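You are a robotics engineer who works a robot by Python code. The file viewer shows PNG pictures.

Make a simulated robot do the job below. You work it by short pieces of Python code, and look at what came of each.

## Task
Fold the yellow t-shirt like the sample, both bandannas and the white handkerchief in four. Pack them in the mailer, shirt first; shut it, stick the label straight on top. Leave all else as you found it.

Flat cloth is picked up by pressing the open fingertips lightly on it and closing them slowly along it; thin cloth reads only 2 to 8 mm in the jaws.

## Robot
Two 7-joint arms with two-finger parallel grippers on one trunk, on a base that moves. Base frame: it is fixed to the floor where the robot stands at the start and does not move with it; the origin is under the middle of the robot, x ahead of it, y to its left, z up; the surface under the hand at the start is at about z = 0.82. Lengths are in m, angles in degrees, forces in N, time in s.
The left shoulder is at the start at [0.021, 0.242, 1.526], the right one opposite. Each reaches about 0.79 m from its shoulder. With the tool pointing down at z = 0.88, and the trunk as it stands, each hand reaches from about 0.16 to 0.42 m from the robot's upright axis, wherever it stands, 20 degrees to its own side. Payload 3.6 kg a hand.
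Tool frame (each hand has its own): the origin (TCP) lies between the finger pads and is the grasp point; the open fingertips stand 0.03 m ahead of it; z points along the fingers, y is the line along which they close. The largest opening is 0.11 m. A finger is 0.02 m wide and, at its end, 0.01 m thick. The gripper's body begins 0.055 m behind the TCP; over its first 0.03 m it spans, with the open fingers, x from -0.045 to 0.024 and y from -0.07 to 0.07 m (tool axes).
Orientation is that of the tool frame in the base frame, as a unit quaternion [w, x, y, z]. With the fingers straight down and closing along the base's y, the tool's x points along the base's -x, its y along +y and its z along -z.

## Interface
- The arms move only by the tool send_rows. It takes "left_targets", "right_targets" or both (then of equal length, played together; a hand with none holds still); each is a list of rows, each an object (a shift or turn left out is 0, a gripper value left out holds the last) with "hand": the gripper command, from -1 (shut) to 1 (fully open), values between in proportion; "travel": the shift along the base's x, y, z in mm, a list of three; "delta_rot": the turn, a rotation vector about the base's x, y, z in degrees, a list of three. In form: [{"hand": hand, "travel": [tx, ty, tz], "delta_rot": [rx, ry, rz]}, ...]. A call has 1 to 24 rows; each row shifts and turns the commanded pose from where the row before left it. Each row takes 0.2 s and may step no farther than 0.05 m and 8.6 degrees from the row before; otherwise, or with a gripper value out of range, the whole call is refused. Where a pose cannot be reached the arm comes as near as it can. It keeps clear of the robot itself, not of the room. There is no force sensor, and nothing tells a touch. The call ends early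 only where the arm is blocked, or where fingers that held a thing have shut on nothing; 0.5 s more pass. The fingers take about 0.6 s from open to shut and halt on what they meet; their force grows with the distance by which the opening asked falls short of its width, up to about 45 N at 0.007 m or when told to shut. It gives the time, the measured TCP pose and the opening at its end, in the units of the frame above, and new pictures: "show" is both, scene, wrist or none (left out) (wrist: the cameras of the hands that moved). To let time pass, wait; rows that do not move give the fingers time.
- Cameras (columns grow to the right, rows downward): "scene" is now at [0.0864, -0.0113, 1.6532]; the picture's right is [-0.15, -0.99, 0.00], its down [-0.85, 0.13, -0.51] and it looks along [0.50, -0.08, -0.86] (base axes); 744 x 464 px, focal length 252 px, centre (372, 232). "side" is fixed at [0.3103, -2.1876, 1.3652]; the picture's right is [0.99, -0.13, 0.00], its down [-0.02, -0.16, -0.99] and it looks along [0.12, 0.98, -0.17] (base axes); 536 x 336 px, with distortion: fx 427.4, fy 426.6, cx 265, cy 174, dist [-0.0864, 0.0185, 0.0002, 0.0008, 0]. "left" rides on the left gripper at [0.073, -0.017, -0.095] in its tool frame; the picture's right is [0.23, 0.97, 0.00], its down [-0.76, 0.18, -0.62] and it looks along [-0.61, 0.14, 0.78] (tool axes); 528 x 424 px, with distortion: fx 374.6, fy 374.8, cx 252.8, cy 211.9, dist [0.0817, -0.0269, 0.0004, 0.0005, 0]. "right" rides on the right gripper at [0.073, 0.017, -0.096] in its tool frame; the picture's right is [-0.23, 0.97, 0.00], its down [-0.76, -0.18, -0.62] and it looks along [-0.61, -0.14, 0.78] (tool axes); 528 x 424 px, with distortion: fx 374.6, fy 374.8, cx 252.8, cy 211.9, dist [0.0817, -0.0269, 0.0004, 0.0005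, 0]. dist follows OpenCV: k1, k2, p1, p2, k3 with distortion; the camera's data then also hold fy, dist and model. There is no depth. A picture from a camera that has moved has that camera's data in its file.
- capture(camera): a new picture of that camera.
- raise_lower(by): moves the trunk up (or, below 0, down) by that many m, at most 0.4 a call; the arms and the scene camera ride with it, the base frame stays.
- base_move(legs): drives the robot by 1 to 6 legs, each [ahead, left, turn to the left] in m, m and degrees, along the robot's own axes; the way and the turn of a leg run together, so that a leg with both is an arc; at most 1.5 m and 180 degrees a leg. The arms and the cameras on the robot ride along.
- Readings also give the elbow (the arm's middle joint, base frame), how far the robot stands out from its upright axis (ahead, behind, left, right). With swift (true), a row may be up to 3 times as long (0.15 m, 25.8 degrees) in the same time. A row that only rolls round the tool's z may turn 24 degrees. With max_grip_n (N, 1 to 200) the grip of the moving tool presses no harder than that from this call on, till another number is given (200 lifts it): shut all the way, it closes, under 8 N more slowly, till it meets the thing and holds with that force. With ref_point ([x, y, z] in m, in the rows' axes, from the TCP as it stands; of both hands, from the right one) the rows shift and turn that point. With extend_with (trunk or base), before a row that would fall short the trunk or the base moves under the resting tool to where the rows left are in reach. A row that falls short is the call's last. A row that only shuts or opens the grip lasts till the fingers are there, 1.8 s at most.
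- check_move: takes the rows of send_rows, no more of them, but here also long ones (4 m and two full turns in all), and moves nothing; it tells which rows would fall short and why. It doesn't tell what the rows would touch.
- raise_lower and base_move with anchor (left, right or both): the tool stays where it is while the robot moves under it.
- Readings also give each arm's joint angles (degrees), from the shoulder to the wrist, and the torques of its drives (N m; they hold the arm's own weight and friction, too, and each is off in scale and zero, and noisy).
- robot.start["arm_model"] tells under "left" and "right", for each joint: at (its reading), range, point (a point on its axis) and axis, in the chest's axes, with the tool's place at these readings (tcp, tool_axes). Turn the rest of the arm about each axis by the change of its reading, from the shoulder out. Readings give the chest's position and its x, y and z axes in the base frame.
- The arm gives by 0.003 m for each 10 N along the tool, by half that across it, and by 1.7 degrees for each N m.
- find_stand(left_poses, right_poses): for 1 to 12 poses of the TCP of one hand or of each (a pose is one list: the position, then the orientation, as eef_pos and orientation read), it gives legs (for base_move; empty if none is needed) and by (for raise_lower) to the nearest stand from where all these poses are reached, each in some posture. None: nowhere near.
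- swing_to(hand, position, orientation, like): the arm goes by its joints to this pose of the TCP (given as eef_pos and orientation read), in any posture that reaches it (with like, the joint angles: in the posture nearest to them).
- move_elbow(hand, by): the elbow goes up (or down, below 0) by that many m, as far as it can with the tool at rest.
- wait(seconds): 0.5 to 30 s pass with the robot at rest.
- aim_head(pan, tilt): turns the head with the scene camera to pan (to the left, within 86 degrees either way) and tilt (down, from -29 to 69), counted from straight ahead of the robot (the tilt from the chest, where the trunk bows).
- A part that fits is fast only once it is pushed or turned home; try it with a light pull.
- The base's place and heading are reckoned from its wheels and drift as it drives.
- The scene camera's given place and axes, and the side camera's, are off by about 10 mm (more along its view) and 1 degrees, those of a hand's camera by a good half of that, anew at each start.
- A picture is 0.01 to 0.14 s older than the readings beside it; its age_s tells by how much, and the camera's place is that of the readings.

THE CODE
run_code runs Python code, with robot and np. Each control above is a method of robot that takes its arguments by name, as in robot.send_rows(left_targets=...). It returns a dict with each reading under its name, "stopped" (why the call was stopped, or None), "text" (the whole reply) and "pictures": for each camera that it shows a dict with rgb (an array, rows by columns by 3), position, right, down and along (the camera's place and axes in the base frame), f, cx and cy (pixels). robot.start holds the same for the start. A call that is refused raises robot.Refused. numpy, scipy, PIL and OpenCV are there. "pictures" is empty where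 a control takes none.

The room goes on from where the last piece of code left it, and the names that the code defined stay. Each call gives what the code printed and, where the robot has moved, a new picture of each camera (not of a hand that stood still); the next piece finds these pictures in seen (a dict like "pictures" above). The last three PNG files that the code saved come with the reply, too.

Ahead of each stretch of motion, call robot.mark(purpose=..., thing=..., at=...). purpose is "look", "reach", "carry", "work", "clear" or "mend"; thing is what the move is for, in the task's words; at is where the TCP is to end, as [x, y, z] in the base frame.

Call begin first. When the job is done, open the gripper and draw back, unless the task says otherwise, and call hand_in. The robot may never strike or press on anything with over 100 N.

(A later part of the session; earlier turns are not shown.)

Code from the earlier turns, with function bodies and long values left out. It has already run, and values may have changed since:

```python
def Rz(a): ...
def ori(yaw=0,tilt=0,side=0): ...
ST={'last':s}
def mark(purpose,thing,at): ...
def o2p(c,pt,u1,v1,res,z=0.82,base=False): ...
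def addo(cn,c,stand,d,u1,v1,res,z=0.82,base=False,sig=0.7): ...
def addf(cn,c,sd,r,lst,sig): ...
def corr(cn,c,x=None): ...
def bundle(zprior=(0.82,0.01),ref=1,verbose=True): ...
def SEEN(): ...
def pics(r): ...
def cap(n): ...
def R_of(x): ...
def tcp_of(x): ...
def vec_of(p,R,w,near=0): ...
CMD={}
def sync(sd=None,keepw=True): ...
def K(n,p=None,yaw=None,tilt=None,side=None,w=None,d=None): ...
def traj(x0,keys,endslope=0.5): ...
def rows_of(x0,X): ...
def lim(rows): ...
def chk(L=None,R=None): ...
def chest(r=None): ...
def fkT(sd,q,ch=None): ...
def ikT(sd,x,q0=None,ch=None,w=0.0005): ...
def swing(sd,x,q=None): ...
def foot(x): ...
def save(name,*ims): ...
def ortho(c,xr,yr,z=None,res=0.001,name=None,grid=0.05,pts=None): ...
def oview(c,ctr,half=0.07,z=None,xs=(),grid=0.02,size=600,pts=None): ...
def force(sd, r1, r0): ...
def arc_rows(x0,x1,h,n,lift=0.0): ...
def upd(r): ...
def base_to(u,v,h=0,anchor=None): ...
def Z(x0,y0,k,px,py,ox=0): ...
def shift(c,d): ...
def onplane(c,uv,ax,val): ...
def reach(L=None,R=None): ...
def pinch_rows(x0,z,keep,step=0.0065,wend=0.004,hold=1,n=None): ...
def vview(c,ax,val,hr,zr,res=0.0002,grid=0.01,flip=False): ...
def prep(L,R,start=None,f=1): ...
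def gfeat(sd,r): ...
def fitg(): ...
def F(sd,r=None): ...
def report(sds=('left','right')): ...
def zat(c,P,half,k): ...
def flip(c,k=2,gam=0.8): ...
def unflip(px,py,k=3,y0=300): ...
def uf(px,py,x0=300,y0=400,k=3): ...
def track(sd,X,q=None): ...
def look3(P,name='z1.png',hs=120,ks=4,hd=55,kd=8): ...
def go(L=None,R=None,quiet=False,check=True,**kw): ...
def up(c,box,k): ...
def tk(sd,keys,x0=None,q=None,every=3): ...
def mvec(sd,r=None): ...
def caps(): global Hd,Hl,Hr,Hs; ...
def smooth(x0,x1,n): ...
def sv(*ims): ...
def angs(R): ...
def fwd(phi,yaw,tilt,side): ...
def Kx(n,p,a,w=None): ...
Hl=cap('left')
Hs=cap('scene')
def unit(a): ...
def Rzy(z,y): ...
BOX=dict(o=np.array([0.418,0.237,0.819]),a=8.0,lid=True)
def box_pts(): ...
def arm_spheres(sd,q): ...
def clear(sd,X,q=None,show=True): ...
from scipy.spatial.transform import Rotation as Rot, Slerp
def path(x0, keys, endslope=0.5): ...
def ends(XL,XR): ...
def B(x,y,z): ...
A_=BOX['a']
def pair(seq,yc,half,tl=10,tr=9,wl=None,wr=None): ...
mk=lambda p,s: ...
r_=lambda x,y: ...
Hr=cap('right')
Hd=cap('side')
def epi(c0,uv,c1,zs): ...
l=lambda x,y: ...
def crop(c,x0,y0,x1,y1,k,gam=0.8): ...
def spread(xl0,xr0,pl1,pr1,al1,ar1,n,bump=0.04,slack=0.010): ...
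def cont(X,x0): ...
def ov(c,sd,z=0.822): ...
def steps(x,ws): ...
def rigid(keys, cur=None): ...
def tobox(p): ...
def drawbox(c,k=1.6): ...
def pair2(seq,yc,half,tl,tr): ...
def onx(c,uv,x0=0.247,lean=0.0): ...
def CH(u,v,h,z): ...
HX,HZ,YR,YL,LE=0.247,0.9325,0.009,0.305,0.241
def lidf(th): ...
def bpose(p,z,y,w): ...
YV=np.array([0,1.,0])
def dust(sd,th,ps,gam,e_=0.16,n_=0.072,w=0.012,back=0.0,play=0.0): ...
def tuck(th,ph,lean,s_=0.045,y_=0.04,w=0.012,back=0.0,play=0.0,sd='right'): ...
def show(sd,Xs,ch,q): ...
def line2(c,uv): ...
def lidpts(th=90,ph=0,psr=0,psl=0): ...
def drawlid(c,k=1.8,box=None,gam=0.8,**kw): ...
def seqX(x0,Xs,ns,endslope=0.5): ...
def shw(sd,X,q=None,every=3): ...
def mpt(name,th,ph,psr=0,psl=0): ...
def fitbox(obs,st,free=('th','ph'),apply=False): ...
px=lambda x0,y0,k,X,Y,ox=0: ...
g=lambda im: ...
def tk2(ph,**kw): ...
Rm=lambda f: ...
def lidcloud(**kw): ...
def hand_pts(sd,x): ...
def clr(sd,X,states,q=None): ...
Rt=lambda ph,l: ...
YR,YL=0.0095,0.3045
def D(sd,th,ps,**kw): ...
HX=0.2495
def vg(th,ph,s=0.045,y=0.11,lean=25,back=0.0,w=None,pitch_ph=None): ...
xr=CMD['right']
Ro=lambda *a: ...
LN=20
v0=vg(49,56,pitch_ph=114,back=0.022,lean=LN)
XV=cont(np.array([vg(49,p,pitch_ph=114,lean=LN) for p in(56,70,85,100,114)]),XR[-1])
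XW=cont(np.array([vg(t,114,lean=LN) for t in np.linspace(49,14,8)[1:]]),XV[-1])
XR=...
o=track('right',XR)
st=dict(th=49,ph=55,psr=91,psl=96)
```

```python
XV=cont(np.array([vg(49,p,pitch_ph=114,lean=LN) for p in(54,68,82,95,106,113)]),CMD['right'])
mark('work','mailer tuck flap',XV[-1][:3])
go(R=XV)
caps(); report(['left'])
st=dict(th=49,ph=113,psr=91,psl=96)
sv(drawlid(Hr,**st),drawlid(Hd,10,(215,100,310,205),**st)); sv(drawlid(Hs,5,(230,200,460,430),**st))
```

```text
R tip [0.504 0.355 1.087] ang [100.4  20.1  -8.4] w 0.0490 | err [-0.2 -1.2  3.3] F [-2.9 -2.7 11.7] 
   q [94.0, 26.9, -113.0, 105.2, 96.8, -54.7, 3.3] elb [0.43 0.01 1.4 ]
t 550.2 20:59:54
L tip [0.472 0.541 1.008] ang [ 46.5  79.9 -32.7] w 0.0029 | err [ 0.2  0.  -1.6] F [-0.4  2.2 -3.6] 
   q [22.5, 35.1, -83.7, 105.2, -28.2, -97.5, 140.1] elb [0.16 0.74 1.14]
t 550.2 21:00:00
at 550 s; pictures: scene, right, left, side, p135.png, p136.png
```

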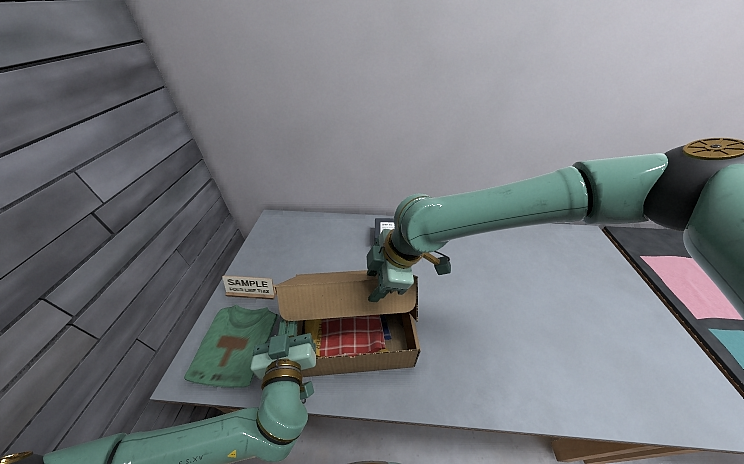

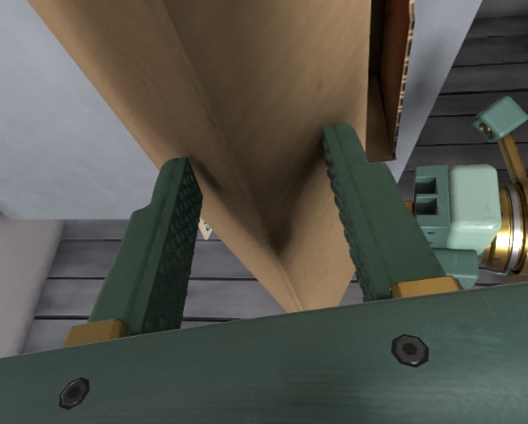

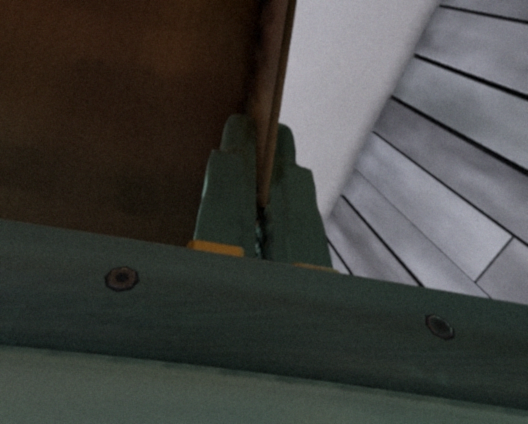

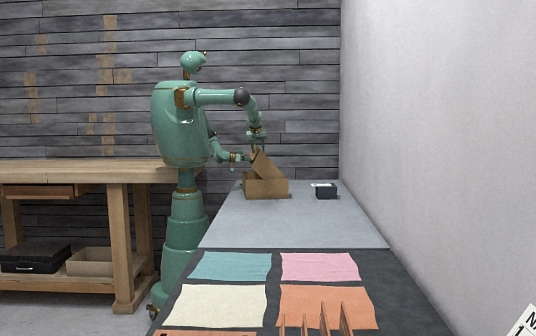

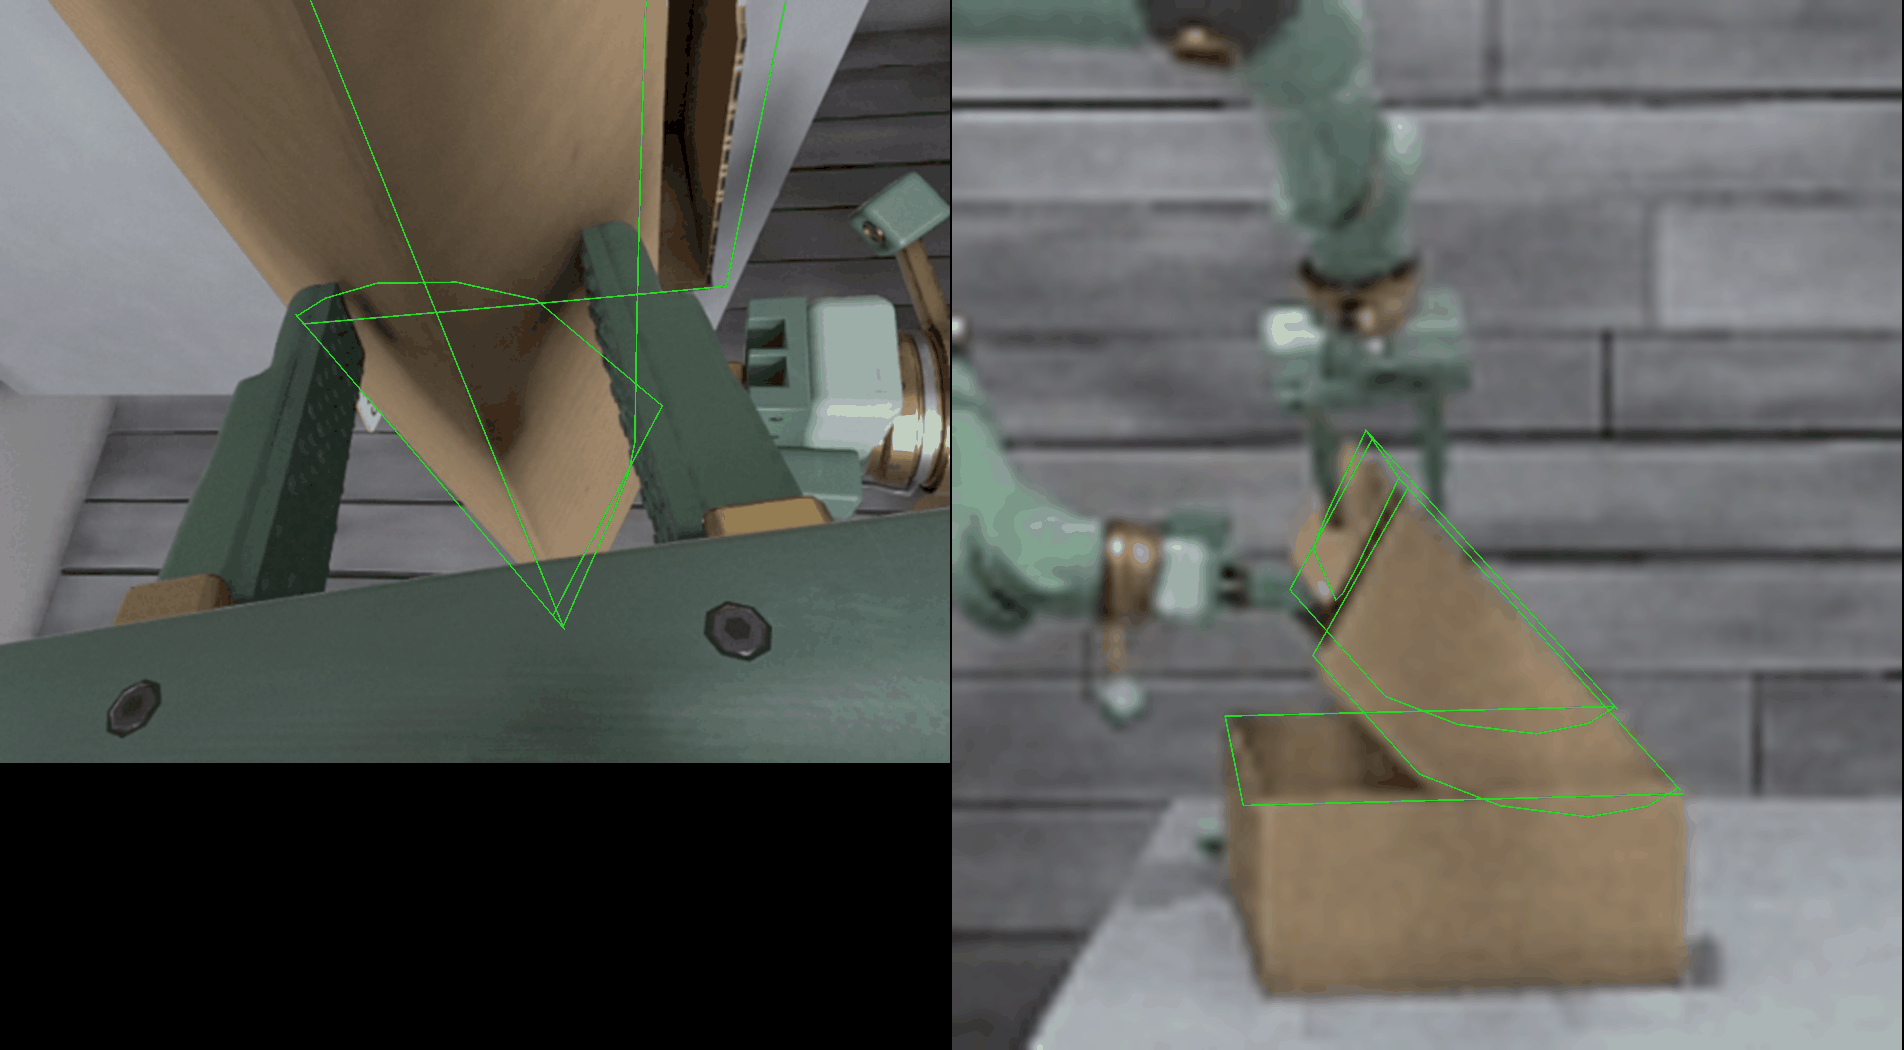

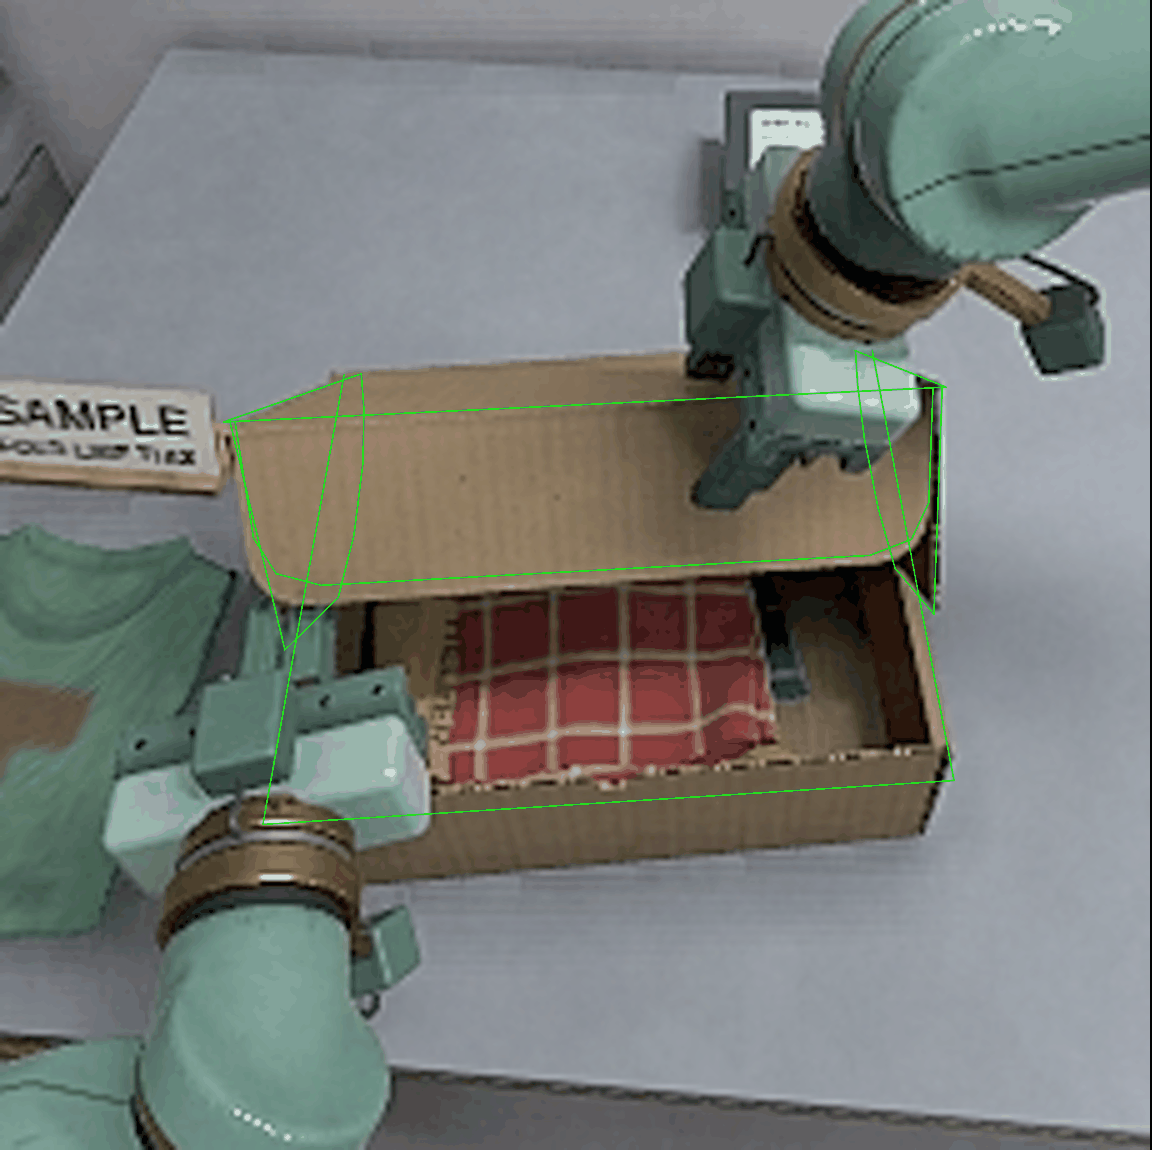

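```python
XF=0.004
def lidpts(th=90,ph=0,psr=0,psl=0):
    e,n=lidf(th); H_=np.array([HX,0,HZ]); L=[]
    L.append([H_+YR*YV,H_+YR*YV+LE*e,H_+YL*YV+LE*e,H_+YL*YV])
    c,s_=np.cos(np.radians(ph)),np.sin(np.radians(ph)); r=e*c+n*s_; m=-e*s_+n*c; f=H_+LE*e+0.003*n-0.003*m
    L.append([f+y*YV+s*r for y,s in[(0.015,0),(0.015,0.055),(0.022,0.073),(0.04,0.08),(0.275,0.08),(0.293,0.073),(0.3,0.055),(0.3,0)]])
    for s,y0,ps in((-1,YR,psr),(1,YL,psl)):
        c,s_=np.cos(np.radians(ps)),np.sin(np.radians(ps)); r=s*YV*c+n*s_; m=-s*YV*s_+n*c
        L.append([H_+y0*YV+0.003*n-0.003*m+a*r+b*e for a,b in[(0,0.002),(0.02,0.006),(0.049,0.024),(0.082,0.063),(0.104,0.108),(0.103,0.199),(0,0.234)]])
    L.append([np.array(p) for p in[(HX,-0.002,HZ),(XF,-0.002,HZ),(XF,0.316,HZ),(HX,0.316,HZ)]])
    return [np.array([B(*p) for p in l]) for l in L]
def mpt(name,th,ph,psr=90,psl=90):
    L=lidpts(th,ph,psr,psl)
    return {'hR':L[0][0],'fR':L[0][1],'fL':L[0][2],'hL':L[0][3],'dR':L[2][5],'dL':L[3][5],'tR':L[1][3],'tL':L[1][4],'FR':L[4][1],'FL':L[4][2],'BR':L[4][0],'BL':L[4][3],'FRb':B(XF,-0.002,0.82),'FLb':B(XF,0.316,0.82),'BRb':B(0.251,-0.002,0.82)}[name]
h=lambda X,Y: px(230,200,5,X,Y)
obs=[(Hs,'FR',h(949,747),1),(Hs,'FRb',h(926,834),1),(Hs,'BL',h(330,375),0.7),(Hs,'fL',h(231,424),0.7),(Hs,'tL',h(315,604),0.5),(Hr,'FL',px(0,0,1.8,712,288),0.7),(Hd,'BRb',px(215,100,10,1684+8,983,952),0.7),(Hd,'FRb',px(215,100,10,1264+4,993,952),0.7)]
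p=fitbox(obs,dict(th=48,ph=108),apply=True)
RB=Rz(BOX['a']); A_=BOX['a']
st=dict(th=p[3],ph=p[4],psr=90,psl=96)
sv(drawlid(Hr,**st),drawlid(Hs,4,(230,200,460,430),**st))
print(tobox(mvec('right')),tobox(vg(p[3],p[4],lean=LN)),vg(p[3],p[4],lean=LN)[3:],mvec('right')[3:])
```

```text
box [0.433 0.235] 8.52 {'th': np.float64(48.2), 'ph': np.float64(107.8)} res [ 0.5  0.5 -0.7 -0.4  0.7 -0.7 -1.2 -0.   0.2  0.1  0.1 -0.6  0.6  0.1  0.2  0.4]
[0.087 0.108 1.087] [0.091 0.11  1.082] [100.605  19.895  -6.106   0.053] [100.376  20.057  -8.432   0.049]
at 550 s; pictures: p137.png
```

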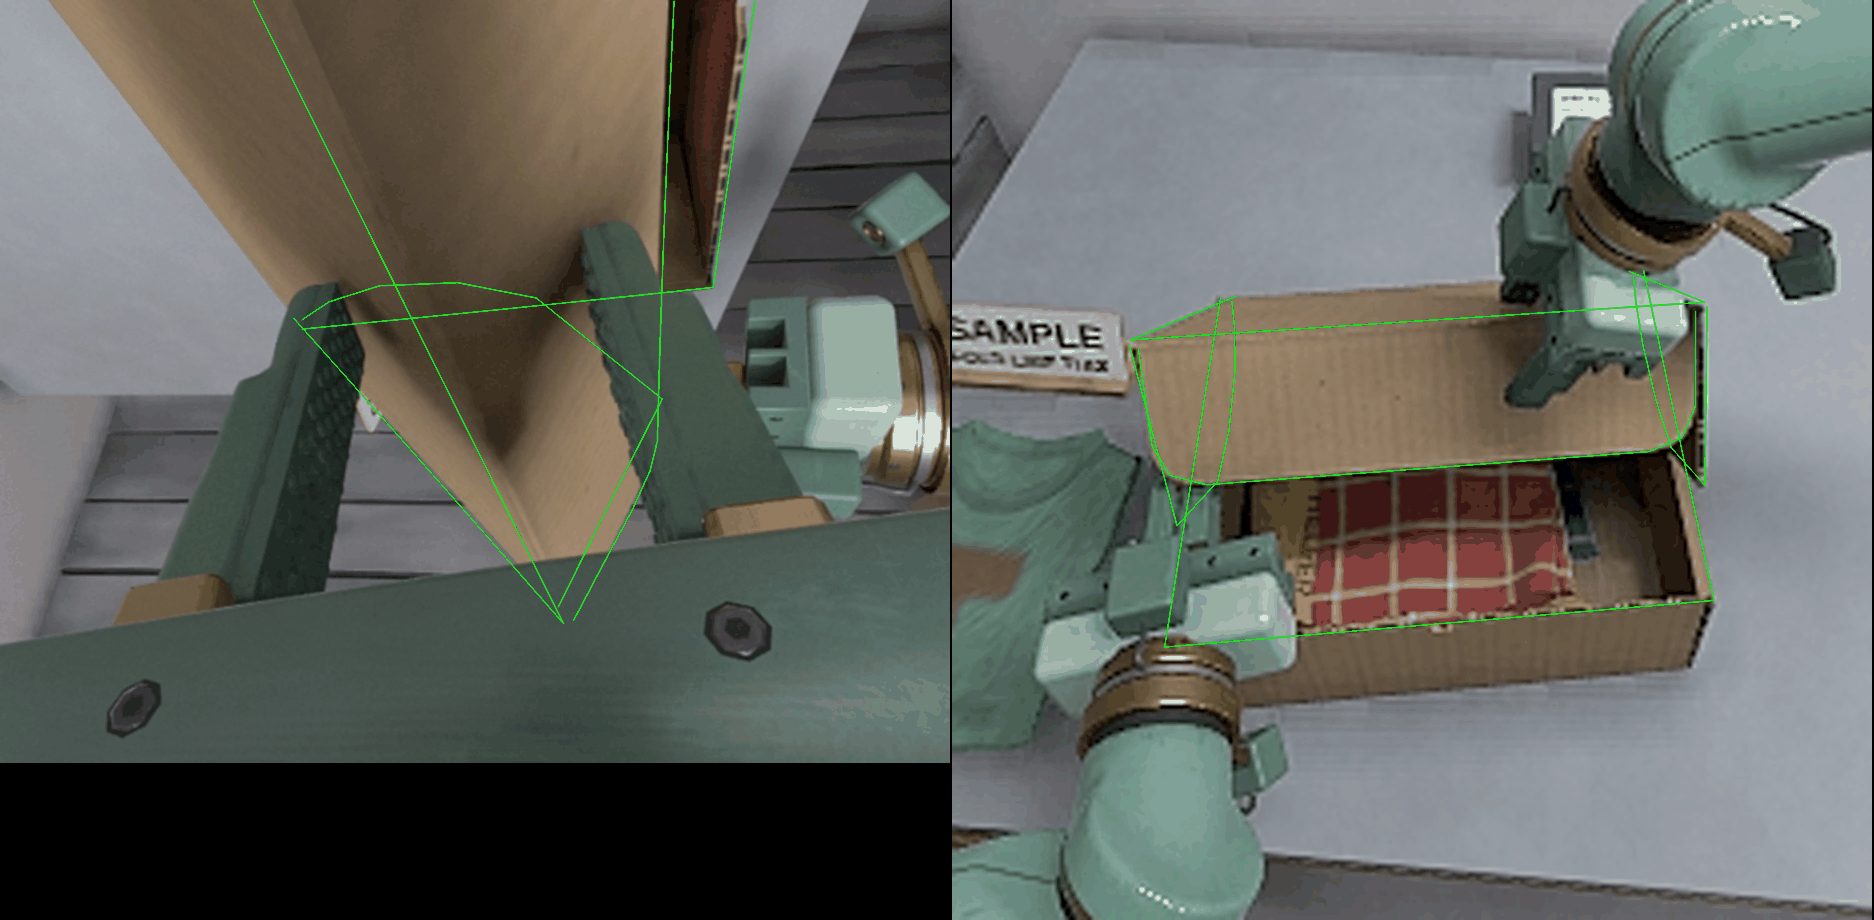

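```python
def about_hinge(x,dth):
    ax=RB@YV; c=B(HX,0,HZ); Rm_=Rot.from_rotvec(-ax*np.radians(dth)).as_matrix()   # dth>0 lowers the lid
    y=x.copy(); y[:3]=c+Rm_@(x[:3]-c); y[3:6]=angs(Rm_@R_of(x)); return y
xv=CMD['right'].copy(); xv[6]=0.0455
print(tobox(about_hinge(xv,24)),tobox(vg(24,111,lean=LN)))
xl=CMD['left']
XL=path(xl,[(2,xl[:3],None,0.028),(4,B(0.024,0.312,1.018),Ro(-8,75,0),0.032),(4,B(0.015,0.37,1.05),Ro(-22,52,0),0.03),(4,B(0.02,0.40,1.08),Ro(-40,35,0),0.02)])
XR=cont(np.array([CMD['right']]*5+[xv]+[about_hinge(xv,d) for d in 23*np.array([0.04,0.14,0.29,0.46,0.64,0.8,0.93,1.0])]),CMD['right'])
o=shw('left',XL); o=shw('right',XR)
sts=[dict(th=48,ph=108,psr=90,psl=92)]*6+[dict(th=round(48-d),ph=110,psr=90,psl=90) for d in 23*np.array([0.04,0.14,0.29,0.46,0.64,0.8,0.93,1.0])]
o=clr('left',XL[4:],sts[4:],q=track('left',XL)[3,:7])
print(reach(XL,XR))
```

```text
[0.04  0.109 1.004] [0.045 0.11  1.004]
l [0.076 0.299 1.01 ] [ 34.  79. -23.] q [ 24.  38. -86. 109. -28. -95. 138.] err [0. 0.] elb [-0.2   0.56  1.15] wr [-0.14  0.29  1.05]
l [0.024 0.312 1.018] [ 1. 75. -0.] q [ 25.  50. -94. 121. -31. -89. 132.] err [0. 0.] elb [-0.21  0.6   1.19] wr [-0.19  0.34  1.07]
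l [0.014 0.356 1.041] [-11.  58.   1.] q [ 39.  70. -97. 136. -14. -66. 113.] err [0. 0.] elb [-0.22  0.67  1.29] wr [-0.16  0.41  1.16]
l [0.018 0.388 1.067] [-23.  43.   1.] q [ 57.  82. -98. 138.  23. -43.  73.] err [0. 0.] elb [-0.24  0.69  1.35] wr [-0.11  0.46  1.23]
l [0.02 0.4  1.08] [-31.  35.  -0.] q [ 66.  84. -97. 135.  60. -44.  39.] err [0. 0.] elb [-0.24  0.69  1.37] wr [-0.08  0.48  1.26]
r [0.088 0.109 1.083] [100.  20.  -9.] q [  94.   26. -113.  105.   96.  -55.    4.] err [0. 0.] elb [-0.03 -0.22  1.4 ] wr [0.06 0.03 1.29]
r [0.088 0.109 1.083] [100.  20.  -9.] q [  94.   26. -113.  105.   96.  -55.    4.] err [0. 0.] elb [-0.03 -0.22  1.4 ] wr [0.06 0.03 1.29]
r [0.071 0.109 1.063] [103.  19. -16.] q [  90.   28. -114.  112.   77.  -55.   17.] err [0. 0.] elb [-0.03 -0.23  1.38] wr [0.02 0.03 1.26]
r [0.048 0.109 1.025] [107.  18. -28.] q [  78.   29. -114.  119.   48.  -65.   35.] err [0. 0.] elb [-0.05 -0.23  1.32] wr [-0.05  0.03  1.21]
r [0.042 0.109 1.008] [108.  18. -33.] q [  73.   29. -114.  119.   38.  -68.   39.] err [0. 0.] elb [-0.06 -0.23  1.29] wr [-0.07  0.03  1.18]
left {'finger': (0.013, 0)}
every row is in reach
at 550 s; pictures: scene, side
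```

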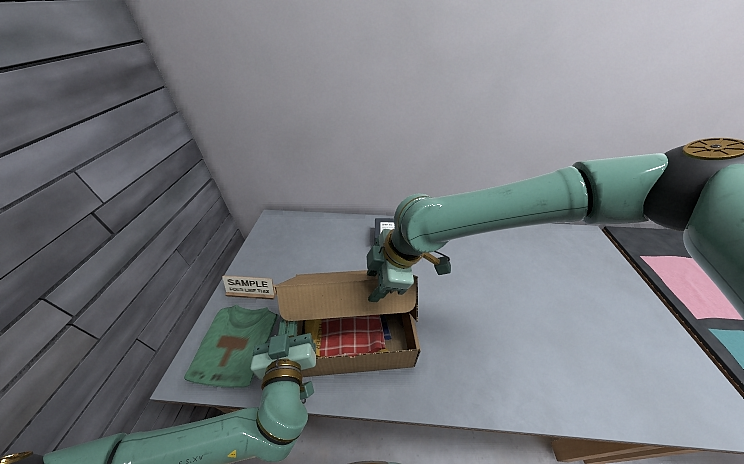

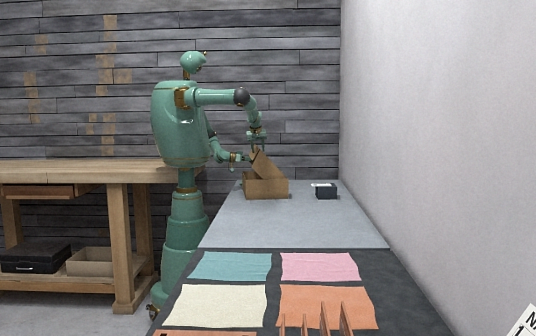

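```python
XR=cont(np.array([CMD['right']]*2+[xv]*5+[about_hinge(xv,d) for d in 23*np.array([0.04,0.14,0.29,0.46,0.64,0.8,0.93,1.0])]),CMD['right'])
mark('work','mailer lid',XR[-1][:3])
go(XL,XR)
caps()
st=dict(th=24.5,ph=110,psr=90,psl=90)
sv(drawlid(Hr,**st),drawlid(Hd,10,(215,120,310,205),**st)); sv(drawlid(Hs,4,(230,200,460,430),**st),drawlid(Hl,**st))
```

```text
L tip [0.394 0.633 1.079] ang [-31.8  35.    0. ] w 0.0187 | err [ 0.1 -0.8 -0.5] F [ 2.7 -1.1 -1.1] 
   q [67.6, 83.7, -97.8, 135.4, 59.6, -44.1, 39.3] elb [0.09 0.88 1.37]
R tip [0.457 0.347 1.009] ang [108.1  17.6 -32.3] w 0.0454 | err [-1.  -2.2  1.4] F [-2.  -0.9  3. ] 
   q [74.5, 29.3, -116.1, 119.7, 38.2, -67.8, 40.2] elb [ 0.41 -0.    1.3 ]
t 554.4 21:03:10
at 555 s; pictures: scene, right, left, side, p138.png, p139.png
```

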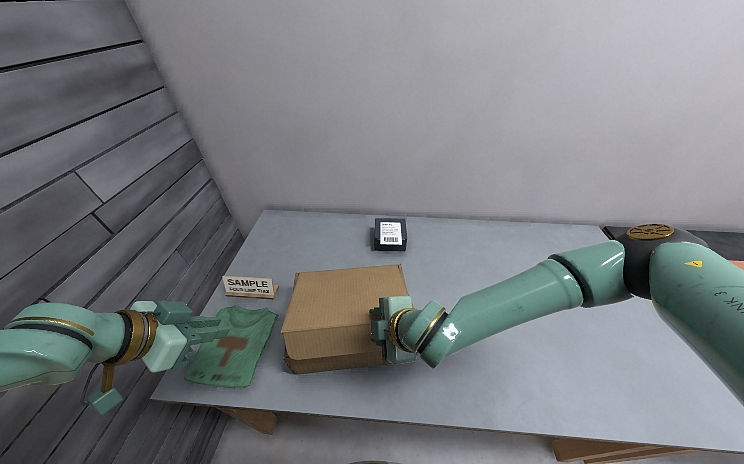

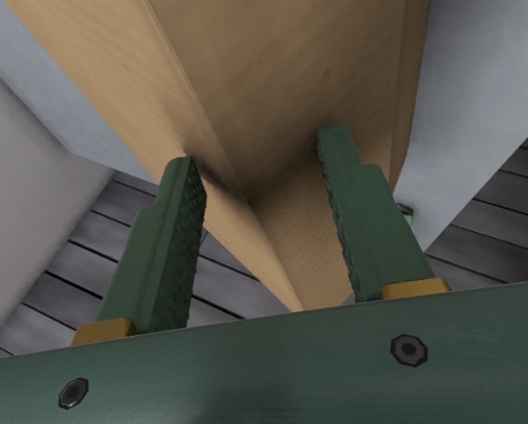

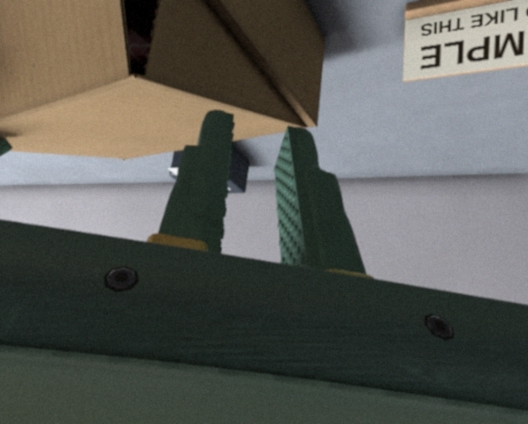

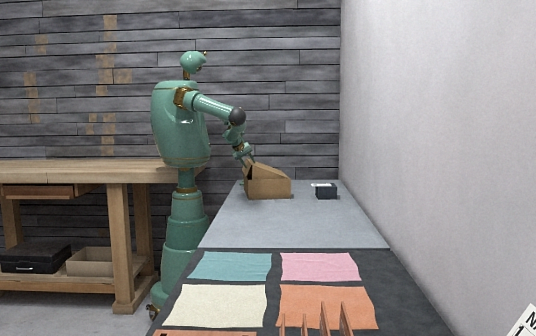

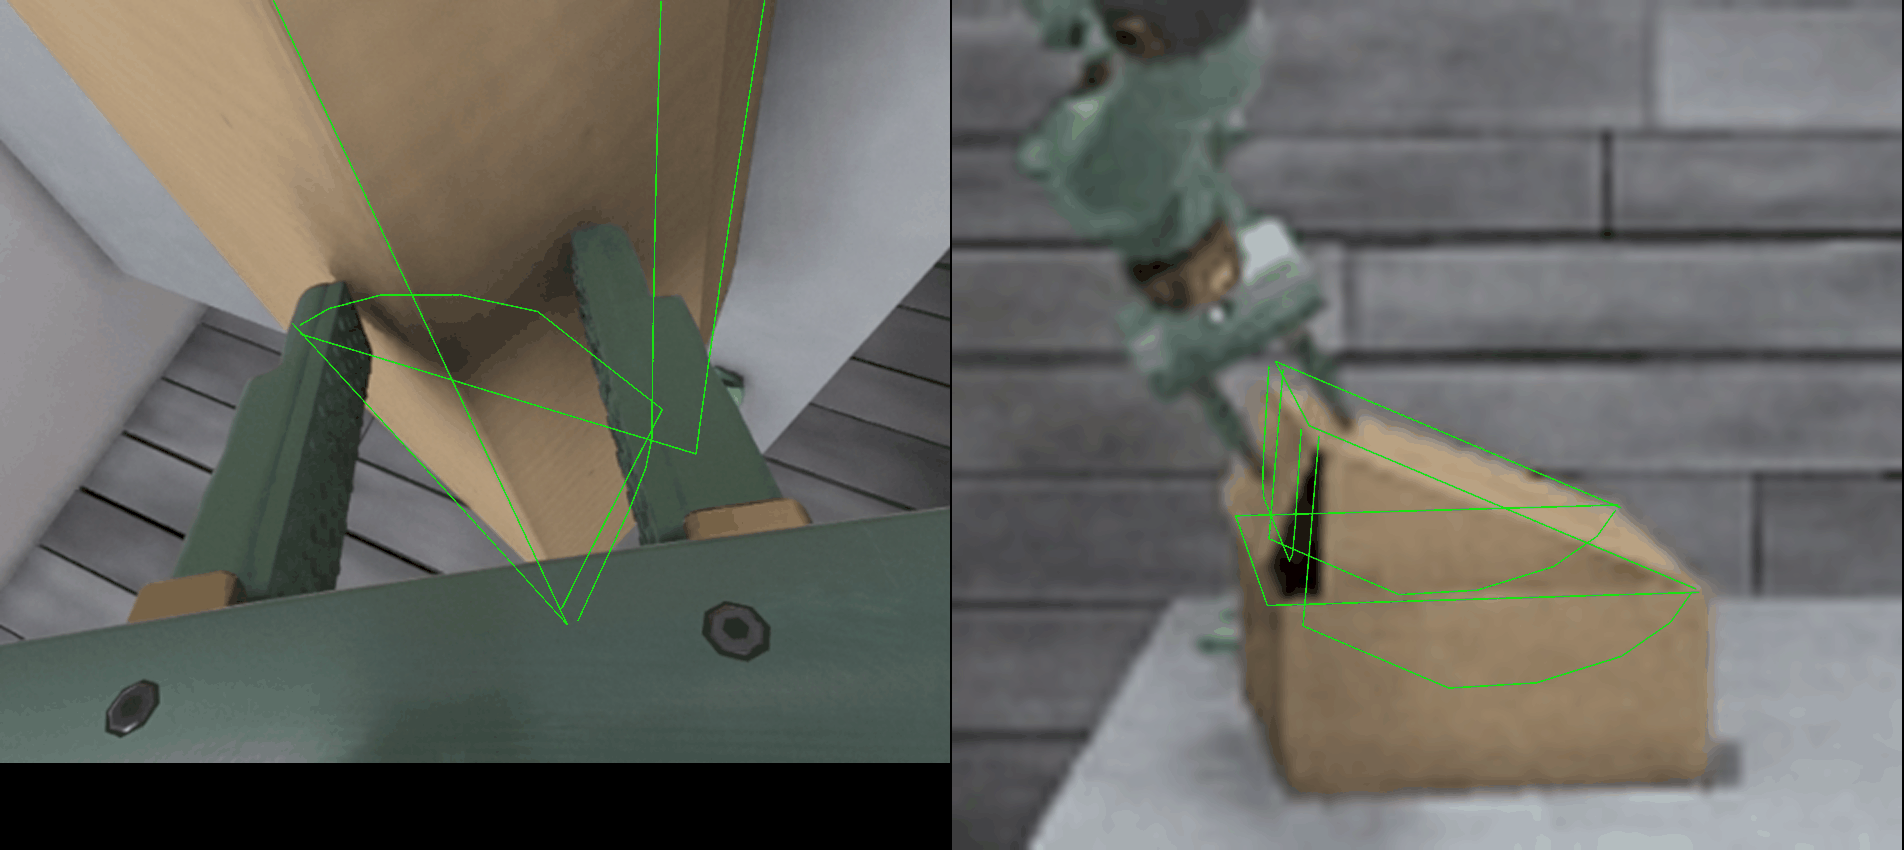

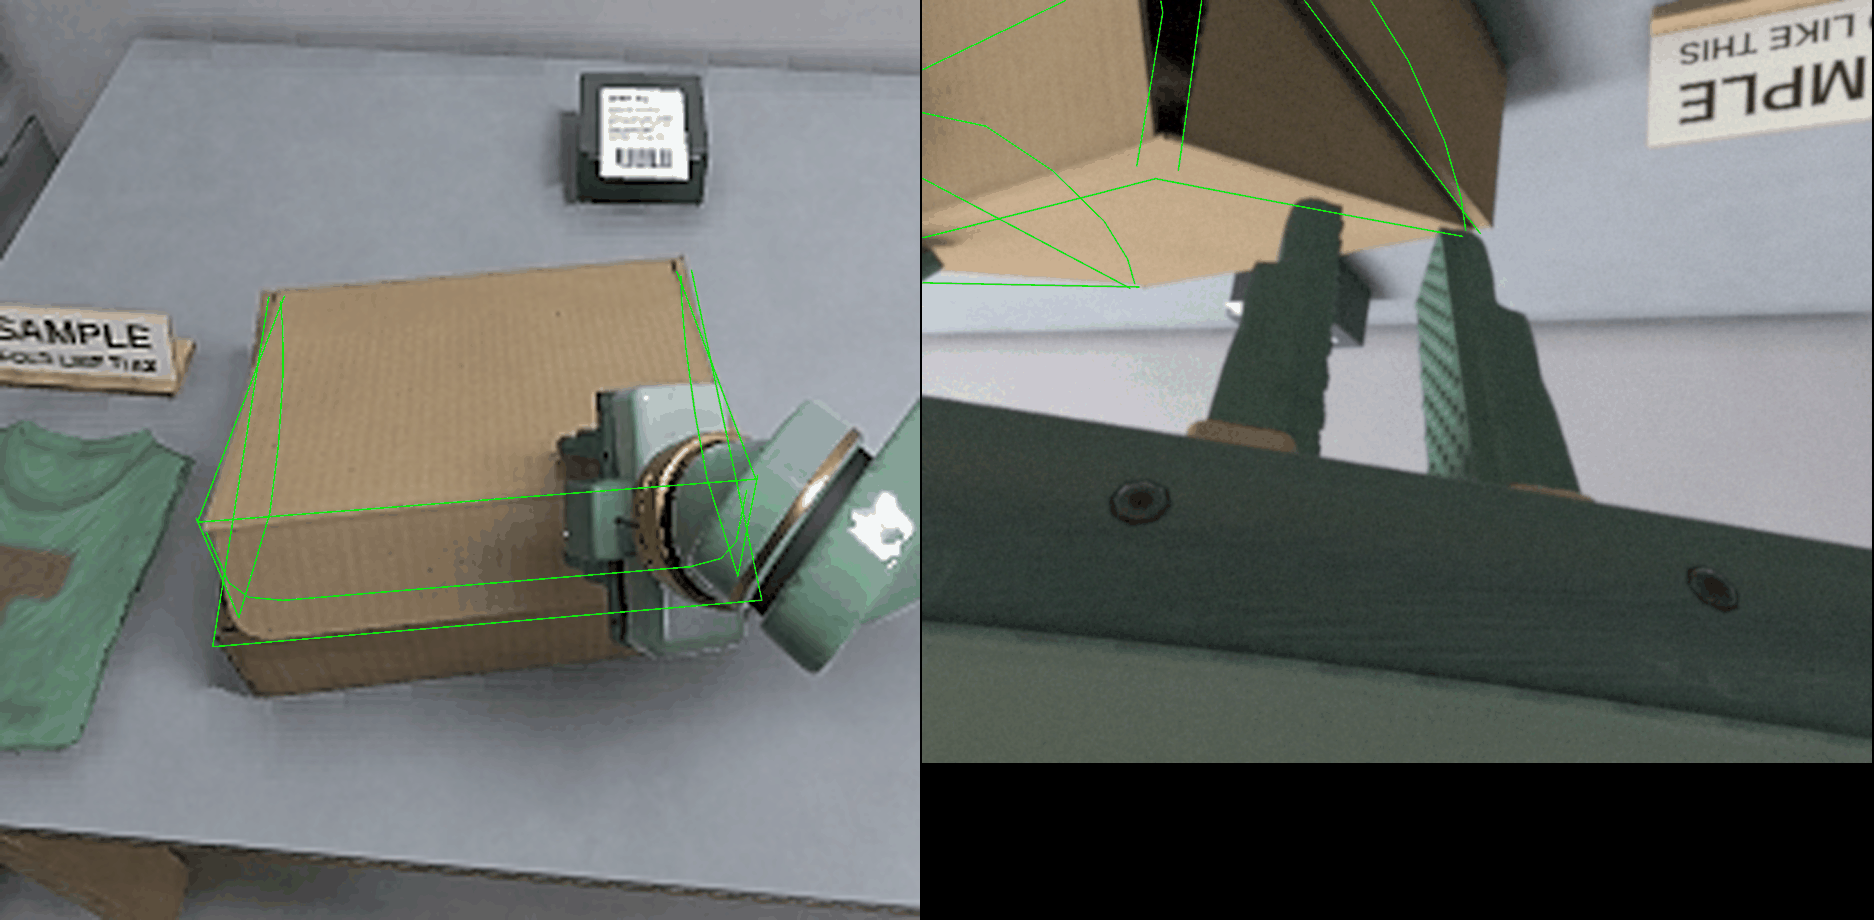

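```python
h=lambda X,Y: px(230,200,4,X,Y)
obs=[(Hs,'BL',h(262,292),1),(Hs,'BR',h(685,257),1),(Hs,'FL',h(215,630),1),(Hs,'FLb',h(256,695),1),(Hs,'fL',h(207,524),0.7),(Hs,'tL',h(275,638),0.5),(Hl,'fL',px(0,0,1.8,1165,142,922),0.3),(Hl,'BL',px(0,0,1.8,1492,226,922),0.3),(Hd,'BRb',px(215,120,10,1709+8,783,952),0.7),(Hd,'FRb',px(215,120,10,1290+4,793,952),0.7)]
p=fitbox(obs,dict(th=23,ph=97),apply=True)
RB=Rz(BOX['a']); A_=BOX['a']
st=dict(th=p[3],ph=p[4],psr=90,psl=90)
sv(drawlid(Hr,**st),drawlid(Hl,**st)); sv(drawlid(Hs,5,(260,240,440,400),**st),drawlid(Hd,12,(230,140,300,205),**st))
print(tobox(mvec('right')),tobox(mpt('tL',**st)),tobox(mpt('fL',**st)))
```

```text
box [0.446 0.236] 9.56 {'th': np.float64(21.1), 'ph': np.float64(90.7)} res [ 0.4 -0.8 -0.6 -0.2 -0.1  0.7 -0.   0.4 -0.6  0.9  0.9  0.2  0.4  0.5 -0.4  1.9  0.3 -0.1 -0.1  0.4]
[0.029 0.107 1.009] [-0.007  0.275  0.942] [0.025 0.304 1.019]
at 555 s; pictures: p140.png, p141.png
```

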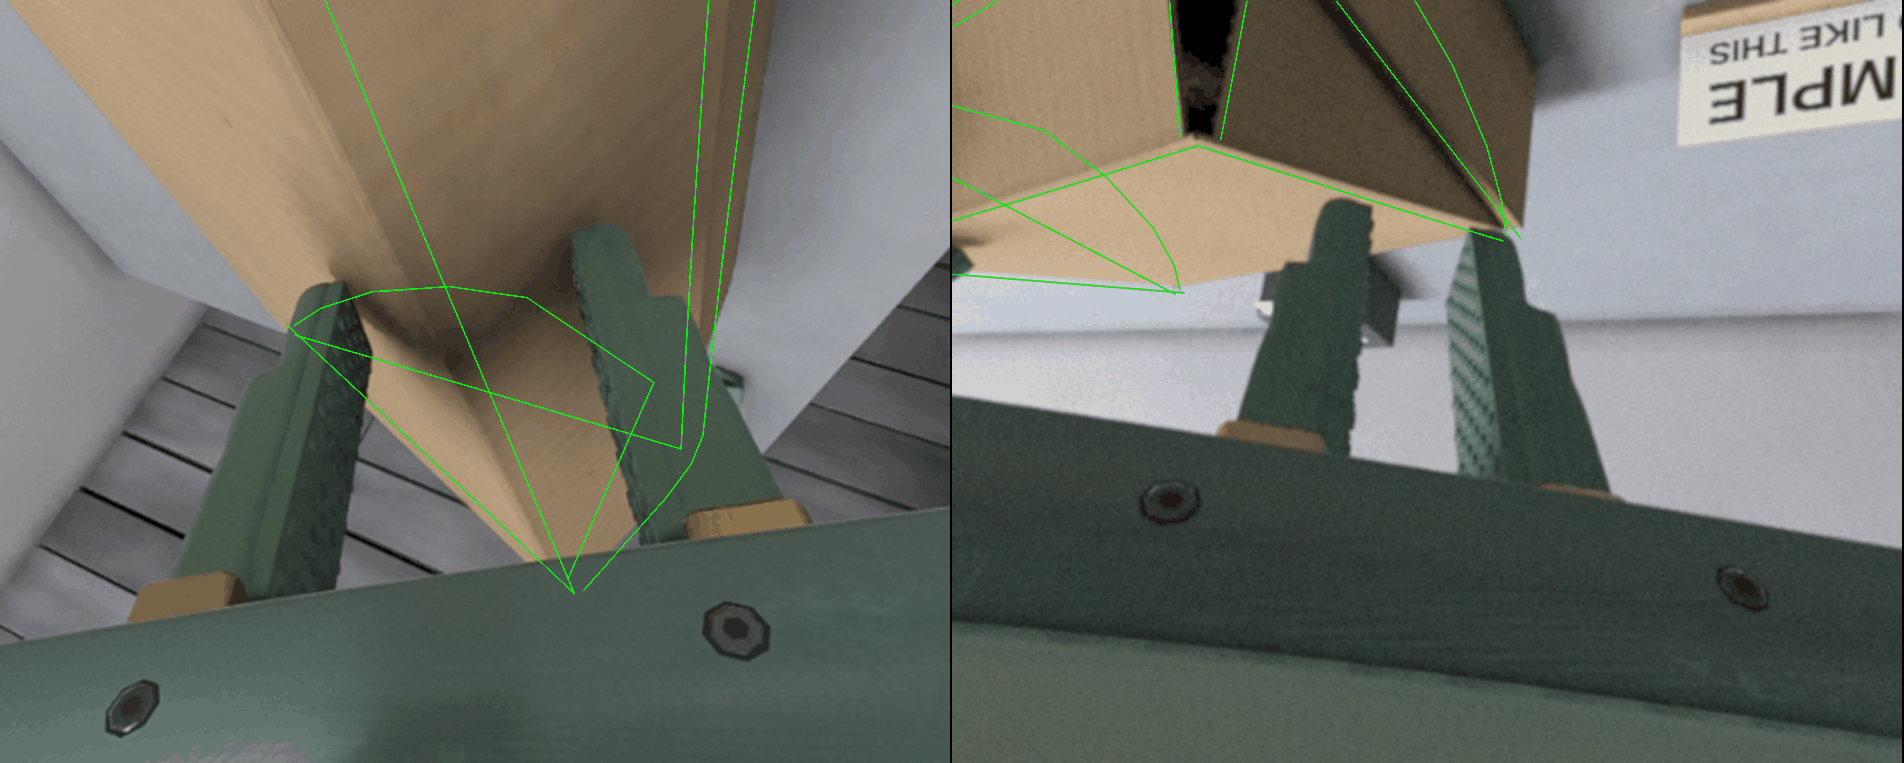

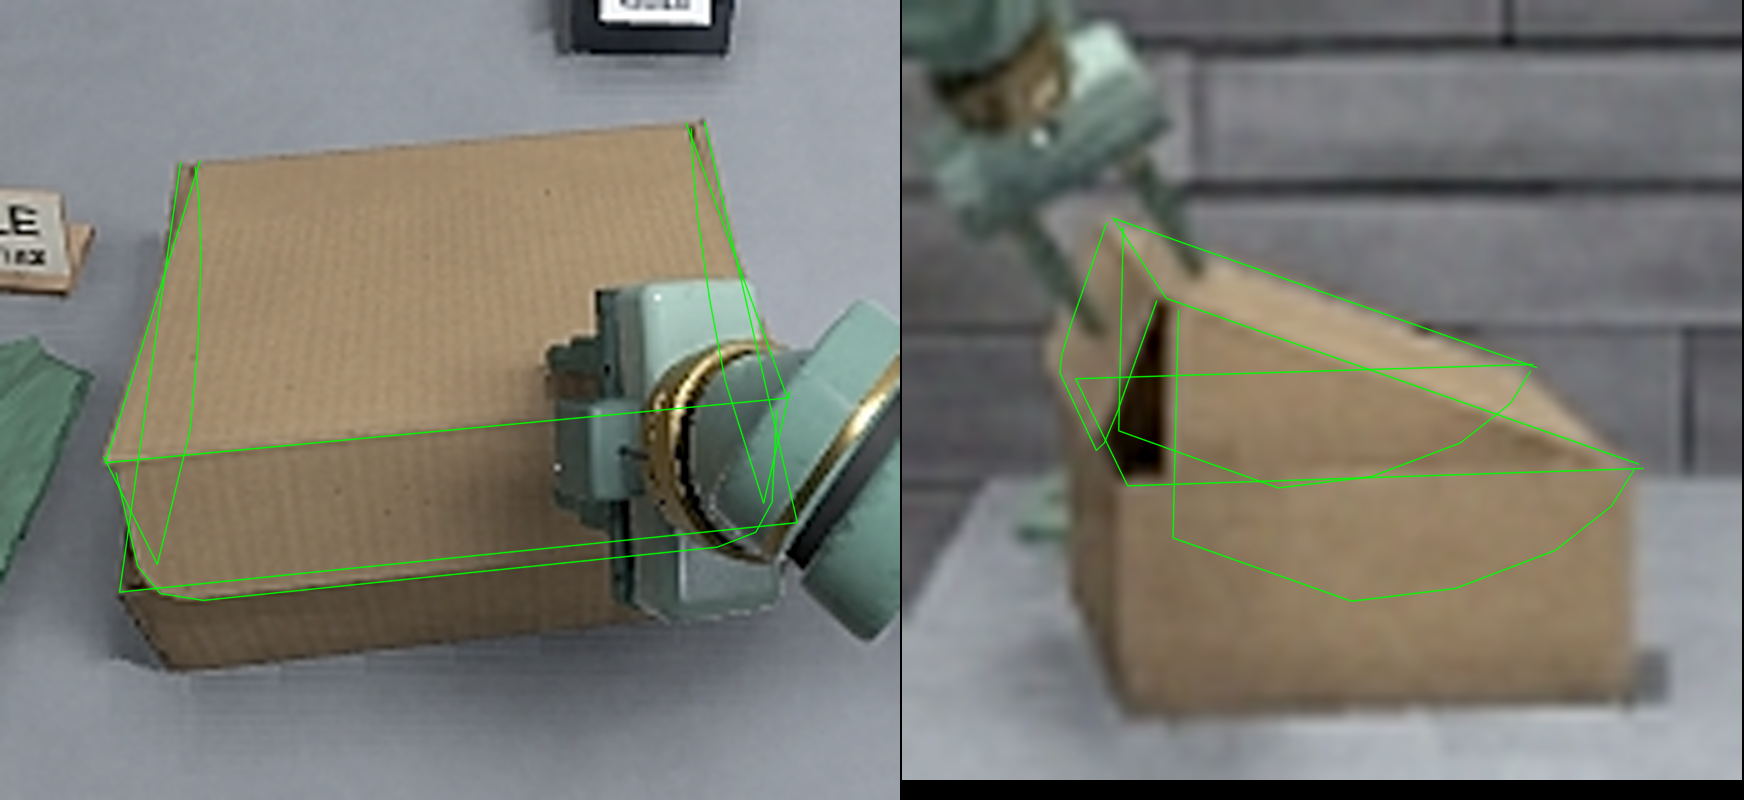

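```python
def lid_clear(sd,x,th):
    e,n=lidf(th); best=9
    for c,rad,nm in hand_pts(sd,x):
        if nm=='finger': continue
        b=tobox(c); d=b-np.array([HX,0,HZ]); ee=d@e; nn=-(d@n)
        dy=max(0,0.0-b[1],b[1]-0.315); de=max(0,-ee,ee-0.245)
        best=min(best,np.linalg.norm([dy,de,max(nn-0.003,0)])-rad if nn>0 or dy>0 or de>0 else nn-rad)
    return best
res=[]; ql=ST['last']['left_joint angles']; R0=R_of(CMD['left'])
for fl in(10,15,20,25,30):
  for sl in(0,15,25,35):
    z=unit([np.tan(np.radians(fl)),-np.tan(np.radians(sl)),-1])
    for roll in(-30,-60,-90,-120,-150,-180):
        y=Rz(roll)@YV; x=bpose((0.249,0.165,0.943),z,y,0.0); c=lid_clear('left',x,22)
        if c<0.012: continue
        q,e_,er=ikT('left',x,ql,w=0.002)
        q,e_,er=ikT('left',x,q,w=0.002)
        if e_<0.5 and q[3]>25: res.append((round(np.degrees(Rot.from_matrix(R_of(x)@R0.T).magnitude())),fl,sl,roll,round(c,3),np.round(q)))
for r in sorted(res,key=lambda r:r[0])[:14]: print(r)
```

```text
(12, 20, 25, -30, np.float64(0.015), array([ 62.,  10., -85.,  46.,  90., -46.,  15.]))
(15, 20, 15, -30, np.float64(0.023), array([ 64.,   6., -90.,  45.,  81., -53.,  31.]))
(16, 15, 25, -30, np.float64(0.026), array([ 63.,   6., -84.,  37., 100., -51.,   6.]))
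(18, 15, 15, -30, np.float64(0.035), array([ 64.,   2., -86.,  35.,  90., -57.,  21.]))
(18, 20, 25, -60, np.float64(0.017), array([ 61.,  10., -84.,  46.,  89., -46., -11.]))
(19, 15, 35, -30, np.float64(0.013), array([ 59.,   7., -74.,  31., 111., -52., -14.]))
(20, 15, 25, -60, np.float64(0.026), array([ 61.,   6., -80.,  37.,  97., -53., -20.]))
(20, 25, 15, -60, np.float64(0.018), array([ 65.,   9., -96.,  52.,  73., -48.,  14.]))
(21, 20, 15, -60, np.float64(0.027), array([ 65.,   6., -91.,  45.,  82., -52.,   3.]))
(23, 15, 15, -60, np.float64(0.036), array([ 64.,   2., -84.,  35.,  89., -58.,  -7.]))
(24, 25, 0, -30, np.float64(0.017), array([ 65.,  -0., -95.,  43.,  68., -63.,  51.]))
(25, 20, 0, -30, np.float64(0.03), array([ 65.,  -4., -92.,  34.,  75., -65.,  41.]))
(31, 25, 0, -60, np.float64(0.015), array([ 66.,  -0., -98.,  43.,  70., -62.,  22.]))
(32, 20, 0, -60, np.float64(0.025), array([ 66.,  -4., -93.,  34.,  76., -64.,  11.]))
at 555 s; pictures: none, as the robot has not moved
```

```python
zh=unit([np.tan(np.radians(17)),-np.tan(np.radians(18)),-1]); yh=Rz(-50)@YV
def hook(x,y=0.14,z=0.921): return bpose((x,y,z),zh,yh,0.0)
def fing_min_x(xp,zlev=0.935):
    R_=R_of(xp); best=9
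    for xx in(-0.01,0.01):
        for yy in(-0.011,0.011):
            for zz in np.arange(0,-0.03,-0.001):
                b=tobox(xp[:3]+R_@[xx,yy,zz])
                if b[2]<=zlev: best=min(best,b[0])
    return best
print(fing_min_x(hook(0.275)),lid_clear('left',hook(0.275),22),lid_clear('left',hook(0.255),22))
XL=path(CMD['left'],[(4,B(0.12,0.29,1.08),None,0.0),(4,B(0.255,0.16,1.0),R_of(hook(0)),0.0),(2,B(0.277,0.142,0.95),None,0.0),(2,hook(0.277)[:3],None,0.0)])
o=shw('left',XL,every=2); o=clr('left',XL,dict(th=22,ph=93,psr=90,psl=90)); print(reach(XL,None))
```

```text
0.25518655818710567 0.018519147983512275 0.011027016115194032
l [0.059 0.353 1.08 ] [-31.  35.  -0.] q [ 70.  71. -96. 129.  61. -51.  47.] err [0. 0.] elb [-0.18  0.67  1.35] wr [-0.04  0.44  1.26]
l [0.12 0.29 1.08] [-31.  35.  -0.] q [ 73.  54. -94. 117.  66. -56.  51.] err [0. 0.] elb [-0.11  0.62  1.33] wr [0.02 0.37 1.26]
l [0.194 0.217 1.051] [-36.  30.   1.] q [ 75.  33. -95.  90.  79. -57.  38.] err [0. 0.] elb [-0.04  0.53  1.32] wr [0.12 0.29 1.24]
l [0.255 0.16  1.   ] [-40.  24.   1.] q [ 71.   9. -90.  51.  92. -59.  11.] err [0. 0.] elb [-0.02  0.4   1.29] wr [0.19 0.23 1.2 ]
l [0.277 0.142 0.95 ] [-40.  24.   1.] q [ 66. -10. -84.  11.  99. -50. -17.] err [3.  2.2] elb [-0.04  0.3   1.27] wr [0.21 0.21 1.15]
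l [0.277 0.14  0.921] [-40.  24.   1.] q [ 62. -10. -87.  11.  97. -42. -19.] err [8.9 5.7] elb [-0.05  0.3   1.25] wr [0.19 0.21 1.12]
left {'finger': (0.008, 11), 'body': (0.03, 11), 'cam': (0.022, 11), 'flange': (0.054, 11)}
stretched 12 -> 15
left hand would fall short: row 12, 13, 14, 15 (row 12: the arm is stretched; short by 0.003 m and 0.0 degrees; the last pose is in reach with the trunk moved by -0.15 m; with extend_with the robot looks for a place from which the rows are in reach)
at 555 s; pictures: scene, side
```

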